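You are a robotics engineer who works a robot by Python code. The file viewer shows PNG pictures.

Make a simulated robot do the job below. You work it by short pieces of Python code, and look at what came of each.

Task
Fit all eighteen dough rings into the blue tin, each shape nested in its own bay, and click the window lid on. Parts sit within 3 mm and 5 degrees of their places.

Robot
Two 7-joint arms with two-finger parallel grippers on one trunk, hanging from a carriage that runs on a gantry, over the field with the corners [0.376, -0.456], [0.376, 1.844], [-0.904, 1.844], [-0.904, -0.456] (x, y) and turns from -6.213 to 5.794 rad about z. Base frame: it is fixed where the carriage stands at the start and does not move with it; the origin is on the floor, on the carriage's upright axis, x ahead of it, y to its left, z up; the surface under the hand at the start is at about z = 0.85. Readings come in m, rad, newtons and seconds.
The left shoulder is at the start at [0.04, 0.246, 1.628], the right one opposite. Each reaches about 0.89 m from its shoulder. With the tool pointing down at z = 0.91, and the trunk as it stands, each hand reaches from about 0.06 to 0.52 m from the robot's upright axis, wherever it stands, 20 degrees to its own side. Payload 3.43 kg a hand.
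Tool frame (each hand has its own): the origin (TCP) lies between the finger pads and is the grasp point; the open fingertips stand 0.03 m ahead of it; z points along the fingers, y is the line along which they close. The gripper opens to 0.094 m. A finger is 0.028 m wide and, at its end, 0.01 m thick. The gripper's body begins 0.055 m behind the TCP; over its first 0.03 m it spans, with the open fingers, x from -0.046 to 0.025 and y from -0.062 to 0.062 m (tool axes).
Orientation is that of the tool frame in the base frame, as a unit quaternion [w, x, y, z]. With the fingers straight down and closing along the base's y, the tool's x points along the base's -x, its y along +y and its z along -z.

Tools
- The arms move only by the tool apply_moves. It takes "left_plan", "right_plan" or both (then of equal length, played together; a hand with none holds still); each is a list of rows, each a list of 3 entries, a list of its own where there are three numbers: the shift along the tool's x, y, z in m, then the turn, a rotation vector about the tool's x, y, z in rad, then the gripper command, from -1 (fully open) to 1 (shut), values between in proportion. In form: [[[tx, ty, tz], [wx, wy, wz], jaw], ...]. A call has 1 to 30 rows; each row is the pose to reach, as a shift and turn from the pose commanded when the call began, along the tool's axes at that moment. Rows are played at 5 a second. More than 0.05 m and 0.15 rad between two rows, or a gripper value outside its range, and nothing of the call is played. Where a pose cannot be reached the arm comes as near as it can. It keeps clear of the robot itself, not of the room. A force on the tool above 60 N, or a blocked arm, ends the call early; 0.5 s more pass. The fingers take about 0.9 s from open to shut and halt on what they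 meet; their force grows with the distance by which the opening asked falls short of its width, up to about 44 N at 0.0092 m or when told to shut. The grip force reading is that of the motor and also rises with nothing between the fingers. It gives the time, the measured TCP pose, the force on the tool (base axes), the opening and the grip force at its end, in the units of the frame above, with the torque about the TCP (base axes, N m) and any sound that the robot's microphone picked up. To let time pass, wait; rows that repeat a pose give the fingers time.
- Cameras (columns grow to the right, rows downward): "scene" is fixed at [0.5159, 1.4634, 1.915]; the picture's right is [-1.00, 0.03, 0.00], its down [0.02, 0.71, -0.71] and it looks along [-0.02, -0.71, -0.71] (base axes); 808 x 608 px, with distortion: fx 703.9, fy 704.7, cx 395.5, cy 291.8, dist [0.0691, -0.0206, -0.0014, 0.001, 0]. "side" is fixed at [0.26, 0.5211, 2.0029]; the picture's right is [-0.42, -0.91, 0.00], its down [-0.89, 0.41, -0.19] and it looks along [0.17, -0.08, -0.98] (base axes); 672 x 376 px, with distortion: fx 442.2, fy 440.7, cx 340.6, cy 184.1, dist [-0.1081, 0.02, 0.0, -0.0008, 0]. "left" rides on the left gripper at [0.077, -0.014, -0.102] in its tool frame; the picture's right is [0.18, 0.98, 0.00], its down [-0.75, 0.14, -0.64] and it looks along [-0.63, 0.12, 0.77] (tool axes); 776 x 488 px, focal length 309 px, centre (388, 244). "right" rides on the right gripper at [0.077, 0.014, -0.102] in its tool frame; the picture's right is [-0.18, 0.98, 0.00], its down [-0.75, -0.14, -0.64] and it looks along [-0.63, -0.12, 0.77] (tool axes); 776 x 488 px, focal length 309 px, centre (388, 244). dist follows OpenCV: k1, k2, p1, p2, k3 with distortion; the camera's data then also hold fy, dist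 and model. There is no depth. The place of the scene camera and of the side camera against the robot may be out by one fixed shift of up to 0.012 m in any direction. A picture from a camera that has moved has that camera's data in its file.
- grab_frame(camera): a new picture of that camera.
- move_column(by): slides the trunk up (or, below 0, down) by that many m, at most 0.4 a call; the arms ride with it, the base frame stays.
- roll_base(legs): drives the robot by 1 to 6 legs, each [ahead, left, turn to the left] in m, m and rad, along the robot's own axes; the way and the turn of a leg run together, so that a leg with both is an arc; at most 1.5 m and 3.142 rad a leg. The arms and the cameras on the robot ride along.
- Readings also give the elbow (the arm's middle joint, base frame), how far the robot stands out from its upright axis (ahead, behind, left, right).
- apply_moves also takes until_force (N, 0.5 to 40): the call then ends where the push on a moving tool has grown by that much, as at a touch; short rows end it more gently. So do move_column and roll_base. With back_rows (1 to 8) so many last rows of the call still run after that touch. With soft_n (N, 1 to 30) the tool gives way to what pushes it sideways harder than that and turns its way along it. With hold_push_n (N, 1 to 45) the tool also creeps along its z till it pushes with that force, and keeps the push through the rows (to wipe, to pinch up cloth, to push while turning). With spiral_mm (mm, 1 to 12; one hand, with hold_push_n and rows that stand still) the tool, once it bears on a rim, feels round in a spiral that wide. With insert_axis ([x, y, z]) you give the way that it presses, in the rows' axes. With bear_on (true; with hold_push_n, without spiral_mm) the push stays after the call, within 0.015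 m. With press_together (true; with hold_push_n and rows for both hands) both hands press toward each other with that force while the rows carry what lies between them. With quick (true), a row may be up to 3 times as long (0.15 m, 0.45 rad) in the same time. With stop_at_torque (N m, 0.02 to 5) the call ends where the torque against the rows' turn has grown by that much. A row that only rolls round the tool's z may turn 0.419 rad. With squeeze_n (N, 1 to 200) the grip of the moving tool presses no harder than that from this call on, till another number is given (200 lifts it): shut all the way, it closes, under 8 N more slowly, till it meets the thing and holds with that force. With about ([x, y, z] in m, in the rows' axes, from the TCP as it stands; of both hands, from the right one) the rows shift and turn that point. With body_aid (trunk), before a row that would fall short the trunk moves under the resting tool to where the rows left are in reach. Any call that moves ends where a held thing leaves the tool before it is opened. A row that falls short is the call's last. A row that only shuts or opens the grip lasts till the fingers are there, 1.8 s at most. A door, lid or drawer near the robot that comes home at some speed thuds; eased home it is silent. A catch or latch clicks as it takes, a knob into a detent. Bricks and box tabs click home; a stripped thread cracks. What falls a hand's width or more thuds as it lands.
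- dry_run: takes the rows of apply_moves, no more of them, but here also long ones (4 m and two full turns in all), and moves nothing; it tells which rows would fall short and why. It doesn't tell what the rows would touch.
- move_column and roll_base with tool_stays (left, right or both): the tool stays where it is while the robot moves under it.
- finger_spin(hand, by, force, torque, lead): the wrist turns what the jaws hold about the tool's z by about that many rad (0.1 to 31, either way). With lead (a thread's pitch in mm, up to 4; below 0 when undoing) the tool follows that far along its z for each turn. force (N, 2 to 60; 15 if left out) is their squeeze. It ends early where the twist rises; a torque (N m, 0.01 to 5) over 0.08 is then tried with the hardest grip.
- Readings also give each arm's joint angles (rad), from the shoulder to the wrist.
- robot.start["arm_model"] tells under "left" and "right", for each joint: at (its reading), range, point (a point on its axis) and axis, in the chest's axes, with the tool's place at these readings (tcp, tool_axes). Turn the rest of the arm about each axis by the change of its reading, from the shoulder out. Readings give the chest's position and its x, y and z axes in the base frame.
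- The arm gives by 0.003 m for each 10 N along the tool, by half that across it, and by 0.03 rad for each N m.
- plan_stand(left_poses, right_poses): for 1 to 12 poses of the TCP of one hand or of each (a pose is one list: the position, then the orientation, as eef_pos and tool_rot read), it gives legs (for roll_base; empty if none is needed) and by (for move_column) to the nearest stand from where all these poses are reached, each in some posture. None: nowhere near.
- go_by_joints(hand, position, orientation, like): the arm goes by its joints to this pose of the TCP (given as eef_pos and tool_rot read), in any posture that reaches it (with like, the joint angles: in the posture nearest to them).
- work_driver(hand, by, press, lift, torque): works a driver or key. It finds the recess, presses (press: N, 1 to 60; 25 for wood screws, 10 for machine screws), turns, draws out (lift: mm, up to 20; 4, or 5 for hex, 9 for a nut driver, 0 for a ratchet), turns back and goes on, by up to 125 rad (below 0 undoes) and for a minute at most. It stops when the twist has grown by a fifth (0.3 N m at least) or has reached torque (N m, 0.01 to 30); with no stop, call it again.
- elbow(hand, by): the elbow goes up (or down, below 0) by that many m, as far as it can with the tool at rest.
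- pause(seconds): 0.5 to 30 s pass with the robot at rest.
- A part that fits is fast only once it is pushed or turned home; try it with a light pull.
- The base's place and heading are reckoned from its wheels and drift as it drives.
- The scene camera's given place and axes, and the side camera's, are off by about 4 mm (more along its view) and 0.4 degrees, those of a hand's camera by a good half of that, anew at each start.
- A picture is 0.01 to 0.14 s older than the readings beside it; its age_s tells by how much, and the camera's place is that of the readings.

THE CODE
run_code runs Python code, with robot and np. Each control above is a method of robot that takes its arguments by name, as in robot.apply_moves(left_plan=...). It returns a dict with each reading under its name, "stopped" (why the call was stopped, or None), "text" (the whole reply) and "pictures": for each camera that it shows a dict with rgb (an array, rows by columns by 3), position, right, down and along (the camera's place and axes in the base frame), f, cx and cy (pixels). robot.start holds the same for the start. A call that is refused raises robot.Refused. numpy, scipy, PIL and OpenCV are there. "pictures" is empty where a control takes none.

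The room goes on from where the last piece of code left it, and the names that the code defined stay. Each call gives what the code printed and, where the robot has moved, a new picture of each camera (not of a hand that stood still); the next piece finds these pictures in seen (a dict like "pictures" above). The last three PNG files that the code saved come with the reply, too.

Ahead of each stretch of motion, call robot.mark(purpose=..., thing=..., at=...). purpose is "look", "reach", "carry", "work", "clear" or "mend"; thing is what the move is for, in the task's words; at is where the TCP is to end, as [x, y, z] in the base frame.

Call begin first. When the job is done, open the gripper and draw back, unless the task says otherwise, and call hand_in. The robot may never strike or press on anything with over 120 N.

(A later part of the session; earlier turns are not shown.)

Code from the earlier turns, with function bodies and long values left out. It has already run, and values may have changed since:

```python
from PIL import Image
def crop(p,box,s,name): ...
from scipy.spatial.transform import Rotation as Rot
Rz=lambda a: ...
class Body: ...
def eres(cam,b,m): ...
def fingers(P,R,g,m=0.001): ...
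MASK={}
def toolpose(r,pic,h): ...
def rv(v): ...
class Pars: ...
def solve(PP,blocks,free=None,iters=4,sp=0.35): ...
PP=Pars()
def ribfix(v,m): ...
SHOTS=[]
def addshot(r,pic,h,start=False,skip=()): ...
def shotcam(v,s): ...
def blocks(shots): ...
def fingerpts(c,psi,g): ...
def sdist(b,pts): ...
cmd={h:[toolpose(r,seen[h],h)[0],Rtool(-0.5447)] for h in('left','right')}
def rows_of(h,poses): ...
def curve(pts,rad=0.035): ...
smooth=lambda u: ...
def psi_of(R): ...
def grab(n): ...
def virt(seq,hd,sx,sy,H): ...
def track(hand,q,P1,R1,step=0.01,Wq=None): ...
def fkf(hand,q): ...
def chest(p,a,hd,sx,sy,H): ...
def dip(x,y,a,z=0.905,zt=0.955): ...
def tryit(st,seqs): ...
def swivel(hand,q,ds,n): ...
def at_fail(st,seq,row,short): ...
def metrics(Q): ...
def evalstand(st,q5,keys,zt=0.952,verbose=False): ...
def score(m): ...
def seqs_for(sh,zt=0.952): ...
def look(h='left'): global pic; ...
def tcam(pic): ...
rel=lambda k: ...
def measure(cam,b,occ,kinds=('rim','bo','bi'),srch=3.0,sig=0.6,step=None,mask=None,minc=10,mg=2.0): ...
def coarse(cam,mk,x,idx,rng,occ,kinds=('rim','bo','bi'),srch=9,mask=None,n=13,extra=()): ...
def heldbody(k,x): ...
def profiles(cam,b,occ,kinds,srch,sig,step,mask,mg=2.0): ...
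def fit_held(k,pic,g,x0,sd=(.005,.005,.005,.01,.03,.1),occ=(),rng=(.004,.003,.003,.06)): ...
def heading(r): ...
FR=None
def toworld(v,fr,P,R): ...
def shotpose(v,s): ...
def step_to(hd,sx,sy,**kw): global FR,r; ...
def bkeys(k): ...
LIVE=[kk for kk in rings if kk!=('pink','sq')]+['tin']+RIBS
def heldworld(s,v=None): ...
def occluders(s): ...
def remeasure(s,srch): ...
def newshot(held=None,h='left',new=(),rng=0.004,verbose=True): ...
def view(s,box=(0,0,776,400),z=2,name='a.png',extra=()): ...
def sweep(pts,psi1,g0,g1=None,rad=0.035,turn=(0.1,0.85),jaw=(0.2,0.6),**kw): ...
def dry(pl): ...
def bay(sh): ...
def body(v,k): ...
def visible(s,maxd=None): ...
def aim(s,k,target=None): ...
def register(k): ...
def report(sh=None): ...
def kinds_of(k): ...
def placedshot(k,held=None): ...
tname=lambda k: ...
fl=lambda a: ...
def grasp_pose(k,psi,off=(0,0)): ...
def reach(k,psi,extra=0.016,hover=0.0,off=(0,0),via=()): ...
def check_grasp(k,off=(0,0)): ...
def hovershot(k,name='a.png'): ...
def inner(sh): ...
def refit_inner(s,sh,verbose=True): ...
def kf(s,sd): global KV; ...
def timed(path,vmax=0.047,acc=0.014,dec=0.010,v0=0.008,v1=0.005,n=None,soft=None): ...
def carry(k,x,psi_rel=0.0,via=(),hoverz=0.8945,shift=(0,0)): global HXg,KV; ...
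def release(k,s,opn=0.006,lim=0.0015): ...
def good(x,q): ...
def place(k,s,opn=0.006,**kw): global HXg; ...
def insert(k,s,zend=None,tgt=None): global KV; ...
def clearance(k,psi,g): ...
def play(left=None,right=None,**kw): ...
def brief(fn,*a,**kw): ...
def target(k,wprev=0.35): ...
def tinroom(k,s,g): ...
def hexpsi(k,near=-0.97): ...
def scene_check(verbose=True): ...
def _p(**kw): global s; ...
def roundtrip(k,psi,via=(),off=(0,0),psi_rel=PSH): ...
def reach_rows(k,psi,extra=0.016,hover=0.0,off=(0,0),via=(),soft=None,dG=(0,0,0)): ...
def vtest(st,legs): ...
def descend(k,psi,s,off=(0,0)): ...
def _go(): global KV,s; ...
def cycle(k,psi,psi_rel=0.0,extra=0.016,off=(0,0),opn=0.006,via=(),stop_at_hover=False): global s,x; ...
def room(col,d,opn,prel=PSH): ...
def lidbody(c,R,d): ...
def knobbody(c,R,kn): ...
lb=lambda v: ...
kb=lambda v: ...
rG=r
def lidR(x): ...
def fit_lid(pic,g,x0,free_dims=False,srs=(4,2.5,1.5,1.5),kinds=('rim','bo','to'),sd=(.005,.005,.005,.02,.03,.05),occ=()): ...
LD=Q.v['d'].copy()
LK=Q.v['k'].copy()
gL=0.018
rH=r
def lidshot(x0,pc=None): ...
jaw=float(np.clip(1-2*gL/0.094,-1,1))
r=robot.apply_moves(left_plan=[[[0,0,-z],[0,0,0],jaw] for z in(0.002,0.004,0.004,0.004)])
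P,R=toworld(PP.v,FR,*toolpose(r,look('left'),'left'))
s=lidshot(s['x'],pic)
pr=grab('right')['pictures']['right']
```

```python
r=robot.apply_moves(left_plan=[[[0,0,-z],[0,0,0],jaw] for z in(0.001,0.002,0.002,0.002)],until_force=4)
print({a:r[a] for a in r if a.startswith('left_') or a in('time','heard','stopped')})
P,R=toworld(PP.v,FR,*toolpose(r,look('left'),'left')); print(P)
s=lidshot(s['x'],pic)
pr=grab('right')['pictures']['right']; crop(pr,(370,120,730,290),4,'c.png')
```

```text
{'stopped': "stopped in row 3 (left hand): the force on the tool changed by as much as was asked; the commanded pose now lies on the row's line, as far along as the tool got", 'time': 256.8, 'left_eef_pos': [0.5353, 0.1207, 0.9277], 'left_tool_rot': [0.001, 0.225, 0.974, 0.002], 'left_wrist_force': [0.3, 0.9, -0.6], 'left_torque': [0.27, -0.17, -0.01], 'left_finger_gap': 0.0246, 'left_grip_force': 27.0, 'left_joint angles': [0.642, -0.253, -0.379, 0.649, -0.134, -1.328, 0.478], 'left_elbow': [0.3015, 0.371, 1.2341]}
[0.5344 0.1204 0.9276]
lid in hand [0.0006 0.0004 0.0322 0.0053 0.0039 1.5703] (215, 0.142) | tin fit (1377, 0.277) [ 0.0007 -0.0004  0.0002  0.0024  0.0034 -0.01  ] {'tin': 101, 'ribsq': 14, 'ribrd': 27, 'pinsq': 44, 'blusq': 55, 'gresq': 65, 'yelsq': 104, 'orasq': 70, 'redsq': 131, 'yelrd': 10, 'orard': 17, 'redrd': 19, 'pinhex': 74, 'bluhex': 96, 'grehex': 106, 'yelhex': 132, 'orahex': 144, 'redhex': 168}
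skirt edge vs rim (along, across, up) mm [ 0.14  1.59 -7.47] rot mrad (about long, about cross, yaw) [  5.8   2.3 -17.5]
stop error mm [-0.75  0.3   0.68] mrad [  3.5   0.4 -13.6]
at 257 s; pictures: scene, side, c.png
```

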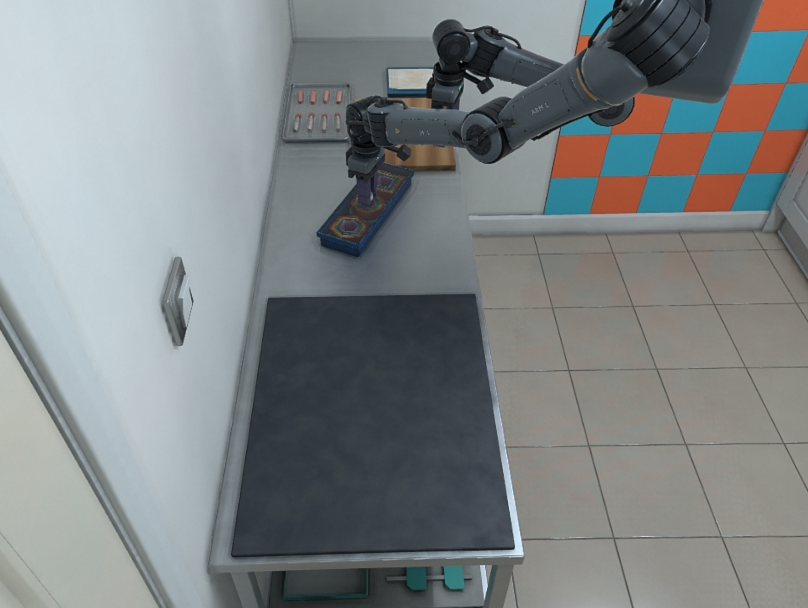

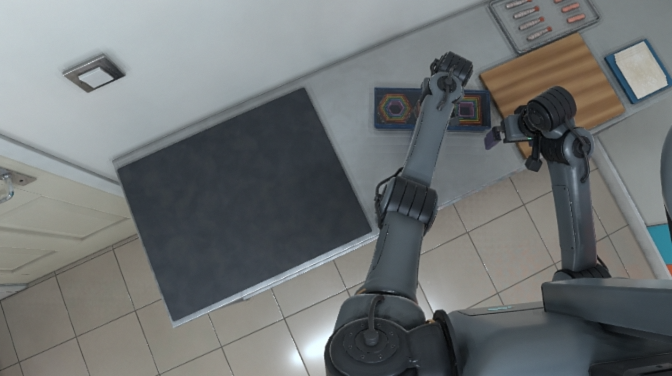

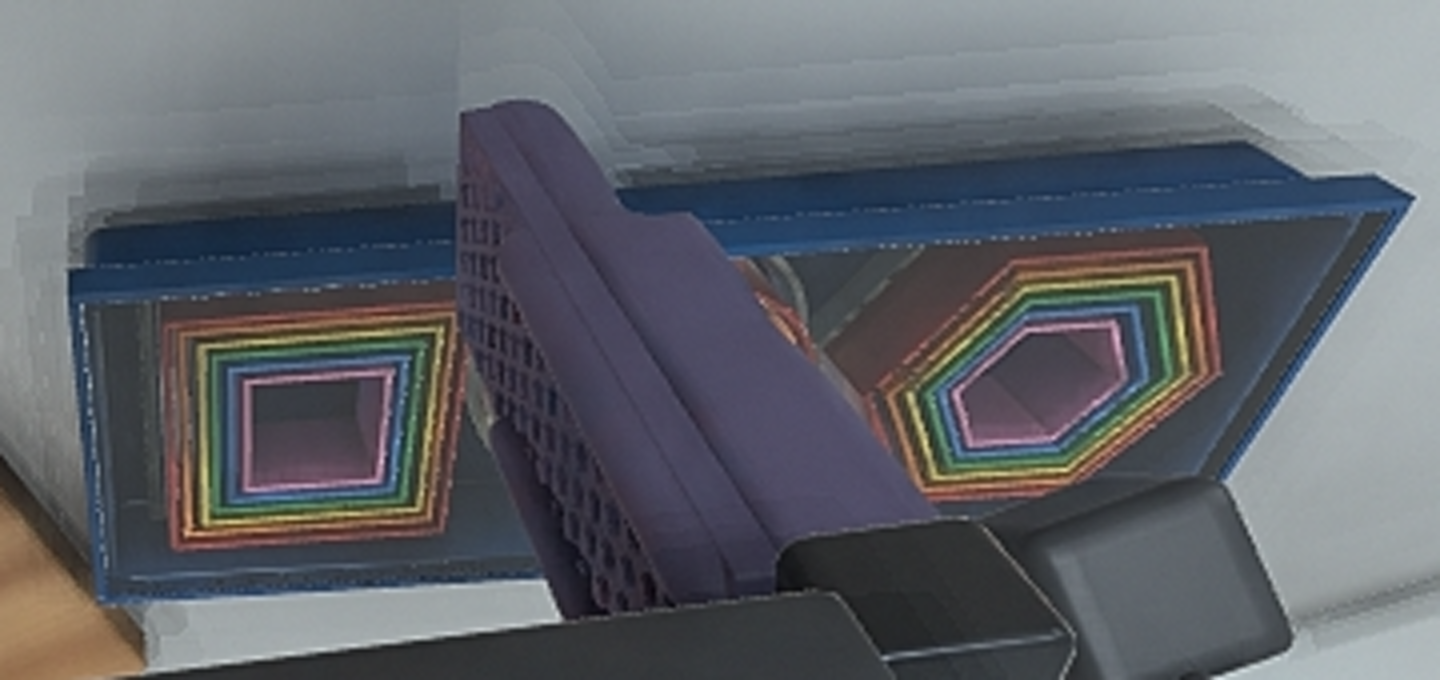

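```python
def relfit(pc,s_prev,x0):
    """tin (with rings) and lid as seen from the hand, started from the last relative pose"""
    Q,c,it,q=fit_lid(pc,r['left_finger_gap'],x0,srs=(3,2,1.5,1.5)); x=Q.v['x'].copy()
    s=addshot(r,pc,'left'); s['fr']=FR; s['keys']+=[FR]; s['live']=list(LIVE); s['held']=None
    s['P']=s_prev['P'].copy(); s['R']=s_prev['R'].copy(); PP.v[s['key']][:]=PP.v[s_prev['key']]; PP.mu[s['key']][:]=PP.v[s_prev['key']]; PP.sd[s['key']][:]=[.003]*3+[.01]*3
    for sr in(2.5,2,1.5):
        P,R=shotpose(PP.v,s); L=lidbody(P+R@x[:3],R@lidR(x),LD); K=knobbody(L.c,L.R,LK)
        s['occ']=[L,Body('box',K.c,K.R,(0.028,0.028),None,0.016)]
        remeasure(s,sr); q2=solve(PP,blocks([s]),[s['key']],iters=3)
    P,R=shotpose(PP.v,s); L=lidbody(P+R@x[:3],R@lidR(x),LD); t=body(PP.v,'tin')
    e=t.R.T@(L.c-L.R[:,2]*LD[3]-t.c); er=Rot.from_matrix(t.R.T@L.R).as_rotvec()
    print(q,q2,'skirt vs rim mm',(e*1000).round(2),'mrad',(er*1000).round(1),'tool in tin-fixed frame',P)
    s.update(x=x,L=L,e=e,er=er,lm=it[0][1]); return s
s_prev=SHOTS[-2]; SHOTS.pop()
s=relfit(pic,s_prev,s_prev['x']); print('before',(s_prev['e']*1000).round(2),(s_prev['er']*1000).round(1),shotpose(PP.v,s_prev)[0])
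view(s,(0,0,400,300),3.5,'a.png',extra=[(s['L'],s['lm'])]); view(s,(376,40,776,340),3.5,'b.png',extra=[(s['L'],s['lm'])])
print(rH['left_wrist_force'],rH['left_torque'],rG['left_wrist_force'],rG['left_torque'])
```

```text
(215, 0.142) (2155, 0.14) skirt vs rim mm [ 0.31  0.08 -7.42] mrad [-1.   4.5 -3.6] tool in tin-fixed frame [0.5363 0.1197 0.9279]
before [ 0.27  0.12 -7.41] [-1.1  4.4 -3.6] [0.5362 0.1197 0.9278]
[0.3, -0.7, -1.6] [0.03, 0.03, 0.04] [0.5, -0.2, 0.1] [0.0, 0.01, -0.04]
at 257 s; pictures: a.png, b.png
```

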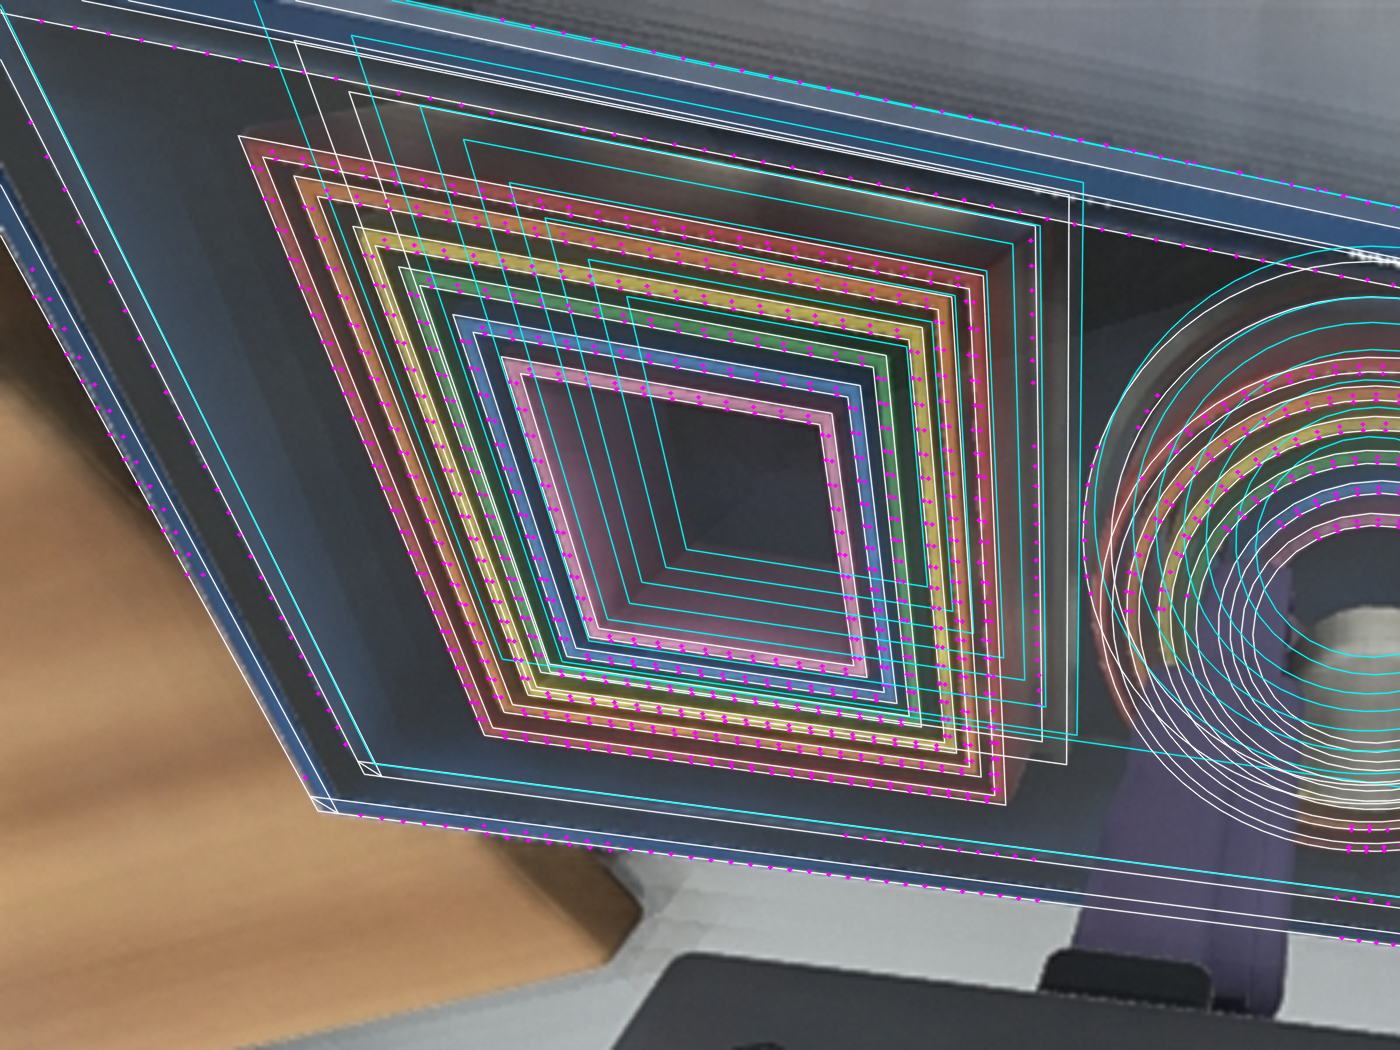

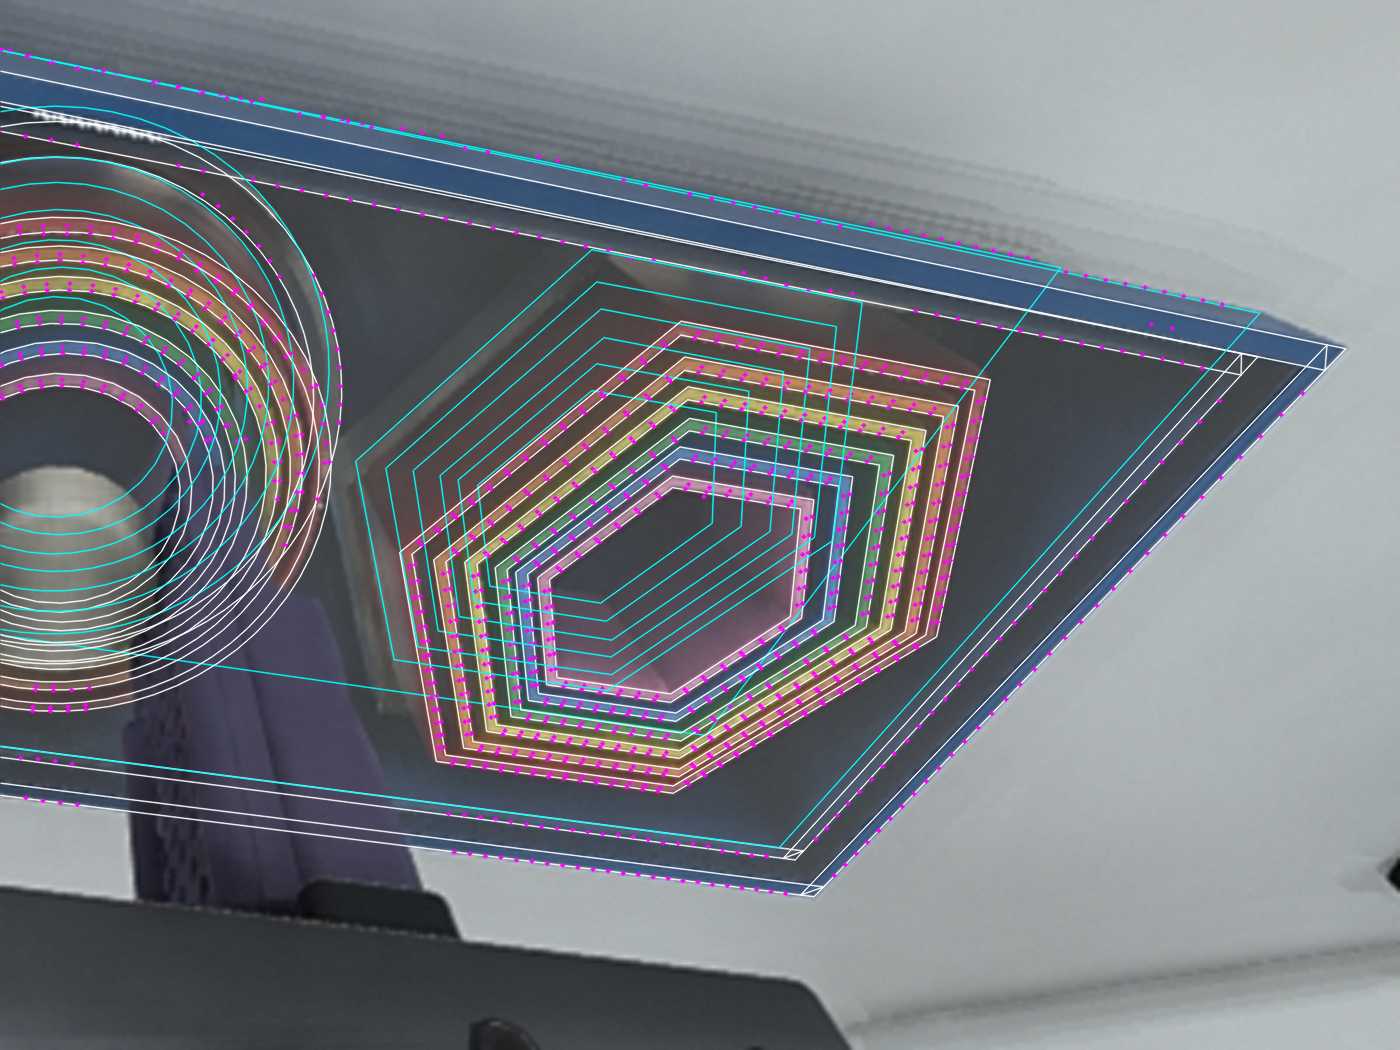

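```python
P,R=toworld(PP.v,FR,*toolpose(r,pic,'left')); cmd['left'][0]=P.copy(); Rc=cmd['left'][1]
P1=P-[0,0,0.0006]; E=P+[-0.01,0.02,0.12]
path=timed(curve([P1,P1+[0,0,0.06],E],0.03))
pl=[(P1,Rc,gL),(P1,Rc,0.045)]+[(p,Rc,min(0.094,0.045+0.049*(i+1)/3)) for i,p in enumerate(path)]; dry(pl)
robot.mark(purpose="clear",thing="window lid",at=fl(E))
play(left=pl); print(r.get('heard'))
crop(pic,(100,0,700,280),2.4,'a.png')
```

```text
left 8 rows t 259.3 P [0.5255 0.1403 1.0472] err mm [ 1.2 -0.1 -0.4] mrad [-0.1 -3.3 -3.6] gap 0.0939 grip 0.1 F [-0.1, 1.1, -0.2] q [0.492, -0.223, -0.328, 1.222, -0.188, -1.758, 0.473]
None
at 259 s; pictures: scene, left, side, a.png
```

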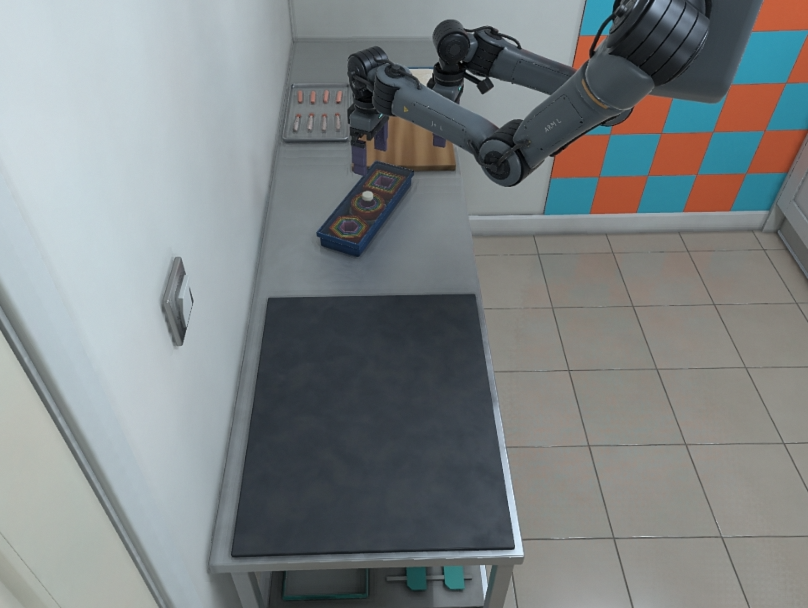

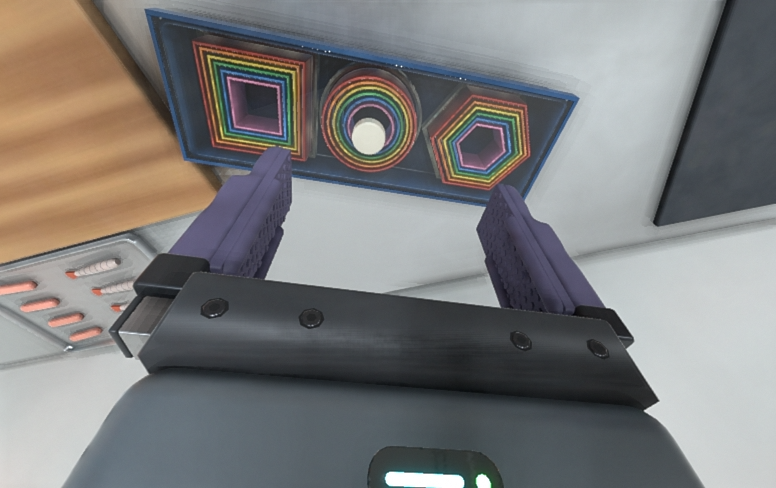

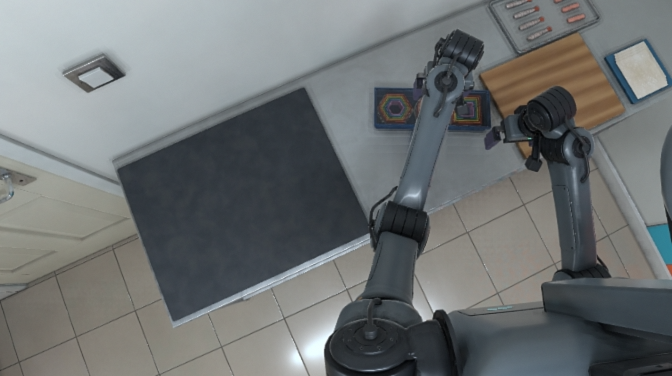

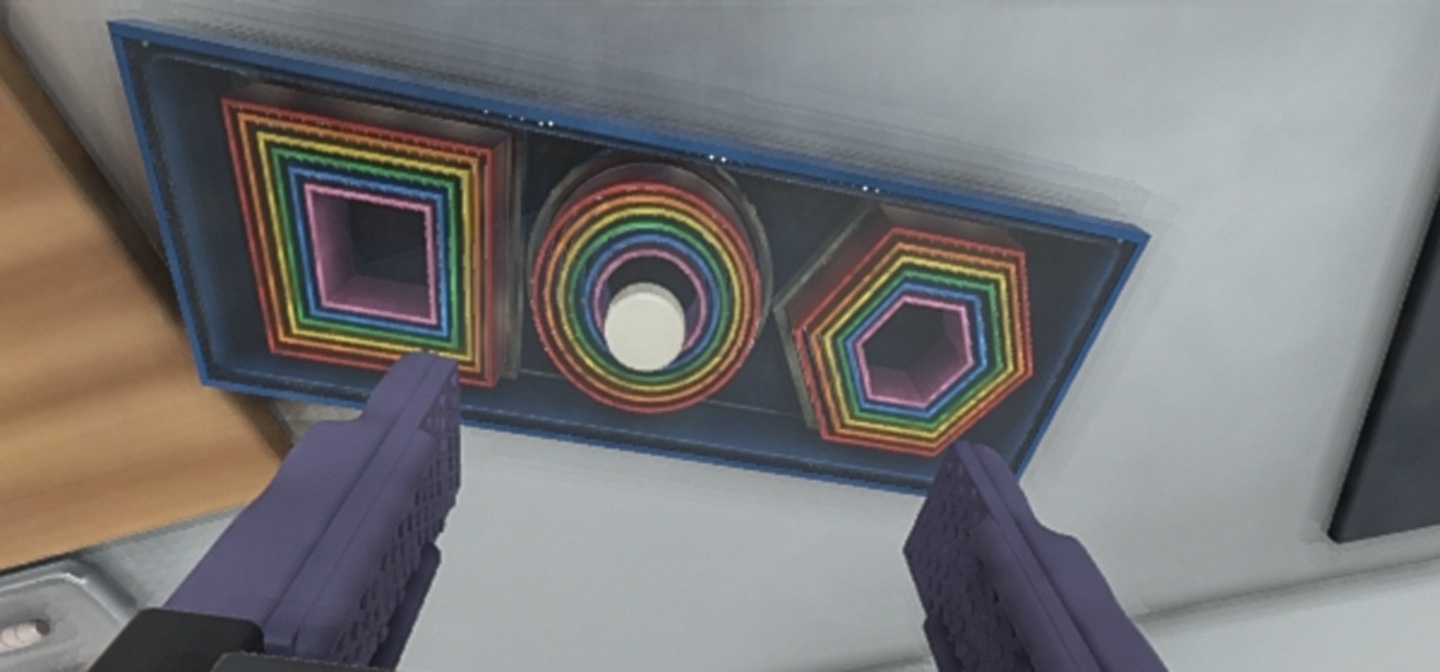

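```python
t=body(PP.v,'tin'); Rl=t.R@rv(s['er']); Lw=lidbody(t.c+t.R@s['e']+Rl[:,2]*LD[3],Rl,LD); Kw=knobbody(Lw.c,Lw.R,LK)
sF=addshot(r,look('left'),'left'); sF['fr']=FR; sF['keys']+=[FR]; sF['live']=list(LIVE); sF['held']=None
PP.v[sF['key']][:3]=[0.0017,-0.0006,0]; PP.sd[sF['key']][:]=[.003]*3+[.006]*3
sF['occ']=[Lw,Body('box',Kw.c,Kw.R,(0.028,0.028),None,0.016)]
for sr in(2,1.5,1.25):
    remeasure(sF,sr); q=solve(PP,blocks([sF]),[sF['key']],iters=3)
print(q,PP.v[sF['key']]); cF=shotcam(PP.v,sF)
for kk,m in sF['m'].items():
    if kk!='tin' and len(kk)==3:
        Qr=Pars(); Qr.add('d',[0,0,0],[.003,.003,.05]); b=body(PP.v,kk)
        mkb=lambda v:Body(b.shape,b.c+[v['d'][0],v['d'][1],0],Rz(v['d'][2])@b.R,b.w,b.t,b.h)
        solve(Qr,[(['d'],lambda v:eres(cF,mkb(v),m))],iters=2); c_,psi=bay(kk[1])
        print(kk[:2],len(m),'off bay centre mm %.1f'%(1000*np.linalg.norm(b.c[:2]+Qr.v['d'][:2]-c_)),'turn deg %.1f'%(0 if kk[1]=='rd' else np.degrees(PP.v[kk][2]+Qr.v['d'][2]-psi)))
Ql=Pars(); Ql.add('d',np.zeros(6),[.003]*3+[.02]*3); fo=fingers(*shotpose(PP.v,sF),0.094,0.0015)
Lf=lambda v:lidbody(Lw.c+v['d'][:3],rv(v['d'][3:])@Lw.R,LD); Kf=lambda v:knobbody(Lf(v).c,Lf(v).R,LK)
for sr in(2,1.5):
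    m=measure(cF,Lf(Ql.v),fo,('rim','bo','to'),srch=sr,mask=MASK['left'],sig=.7); m2=measure(cF,Kf(Ql.v),fo,('to','ti','bo'),srch=sr,sig=.7,step=.002)
    q=solve(Ql,[(['d'],lambda v:eres(cF,Lf(v),m)),(['d'],lambda v:eres(cF,Kf(v),m2))],iters=3)
print('lid change since the snap',q,Ql.v['d'],'lid vs tin',(t.R.T@(Lf(Ql.v).c-t.c)*1000).round(1))
view(sF,(130,0,600,230),3,'a.png',extra=[(Lf(Ql.v),m),(Kf(Ql.v),m2)])
a0=shotcam(PP.v,SHOTS[0]).rgb; a1=grab('scene')['pictures']['scene']['rgb']; Image.fromarray(np.hstack([a0[:, 130:600],a1[:,130:600]])).resize((1410,912)).save('b.png')
b0=shotcam(PP.v,SHOTS[1]).rgb; b1=grab('side')['pictures']['side']['rgb']; Image.fromarray(np.vstack([b0,b1])).resize((1008,1128)).save('c.png')
```

```text
(2178, 0.13) [ 0.0008  0.0005  0.0003 -0.0063 -0.0055  0.0025]
('pink', 'sq') 89 off bay centre mm 0.6 turn deg 0.1
('blue', 'sq') 102 off bay centre mm 0.5 turn deg -0.0
('green', 'sq') 110 off bay centre mm 0.5 turn deg -0.2
('yellow', 'sq') 132 off bay centre mm 0.8 turn deg 0.2
('orange', 'sq') 145 off bay centre mm 0.6 turn deg 0.0
('red', 'sq') 175 off bay centre mm 0.3 turn deg 0.1
('pink', 'rd') 33 off bay centre mm 1.0 turn deg 0.0
('blue', 'rd') 71 off bay centre mm 1.2 turn deg 0.0
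('green', 'rd') 87 off bay centre mm 0.5 turn deg 0.0
('yellow', 'rd') 125 off bay centre mm 0.7 turn deg 0.0
('orange', 'rd') 146 off bay centre mm 0.3 turn deg 0.0
('red', 'rd') 148 off bay centre mm 0.8 turn deg 0.0
('pink', 'hex') 75 off bay centre mm 0.9 turn deg 0.2
('blue', 'hex') 83 off bay centre mm 0.1 turn deg 0.2
('green', 'hex') 75 off bay centre mm 1.0 turn deg 0.1
('yellow', 'hex') 126 off bay centre mm 0.8 turn deg 0.0
('orange', 'hex') 116 off bay centre mm 0.4 turn deg 0.4
('red', 'hex') 142 off bay centre mm 0.6 turn deg 0.1
lid change since the snap (313, 0.217) [ 0.0001 -0.0001 -0.0005 -0.0027 -0.0043  0.0019] lid vs tin [ 0.4 -0.1  4.6]
at 259 s; pictures: a.png, b.png, c.png
```

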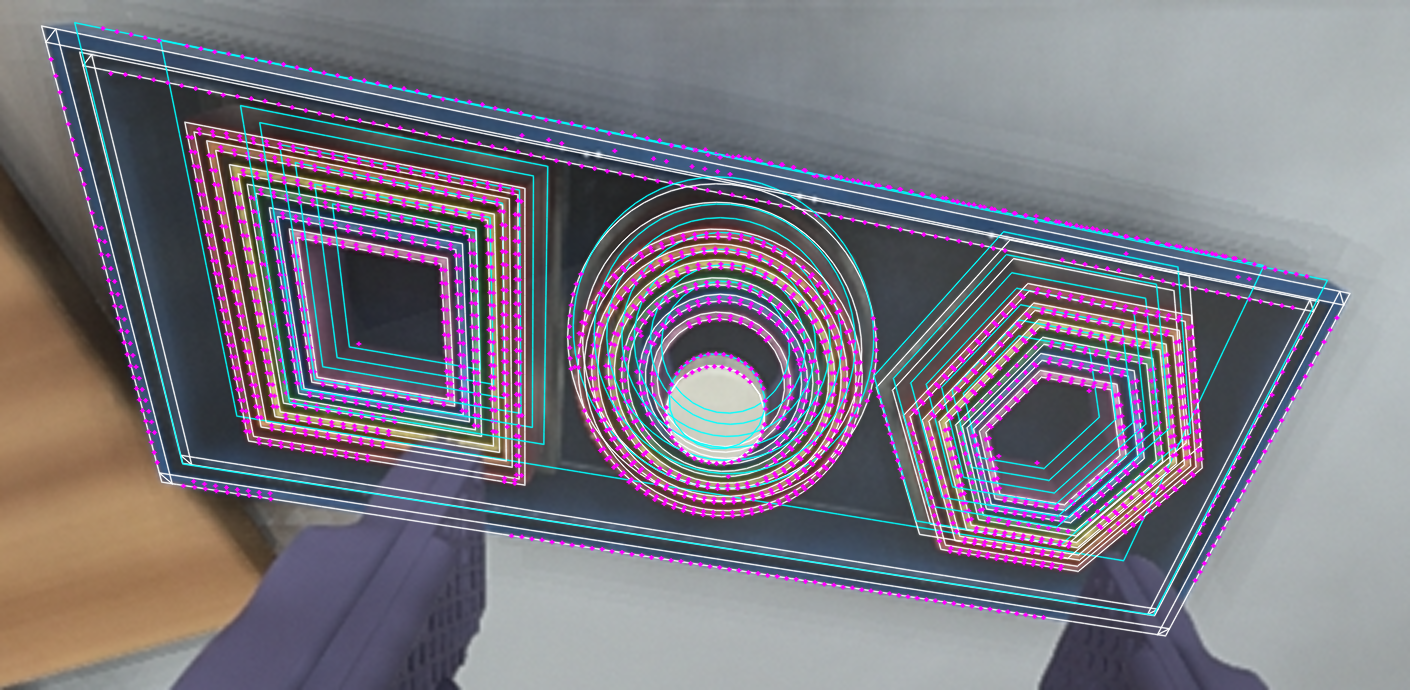

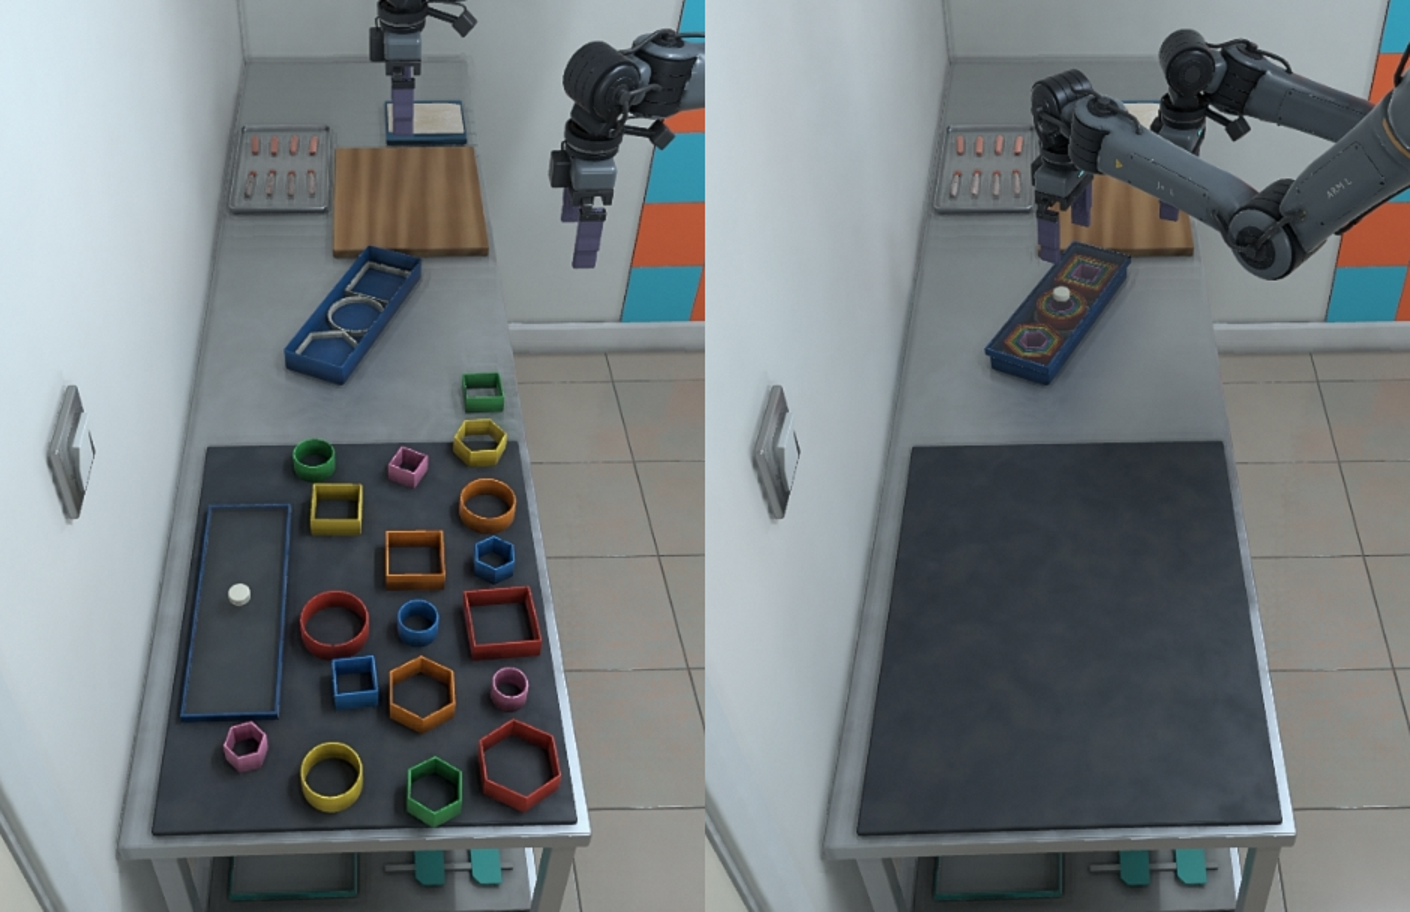

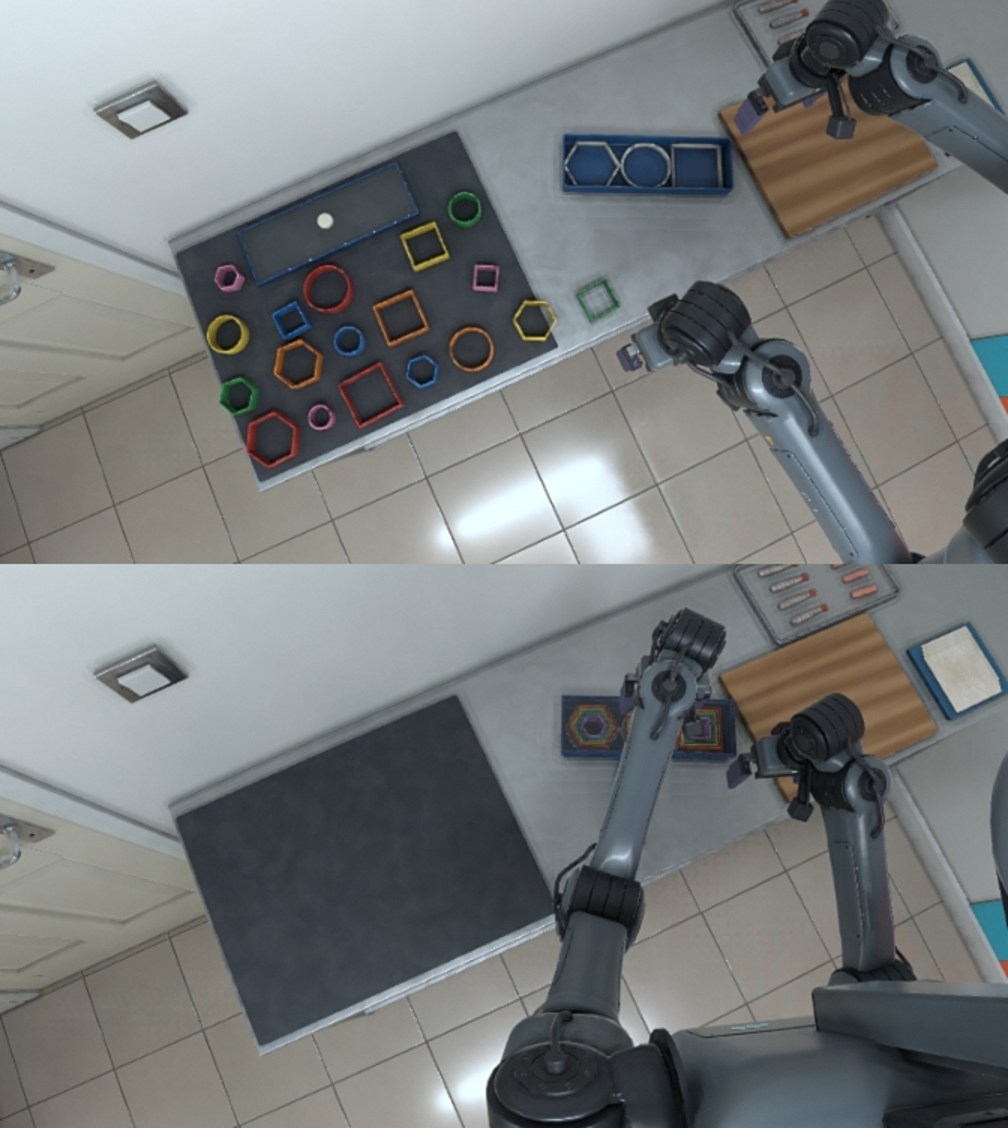

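Request:
hand_in()

```text
Handed in.
```

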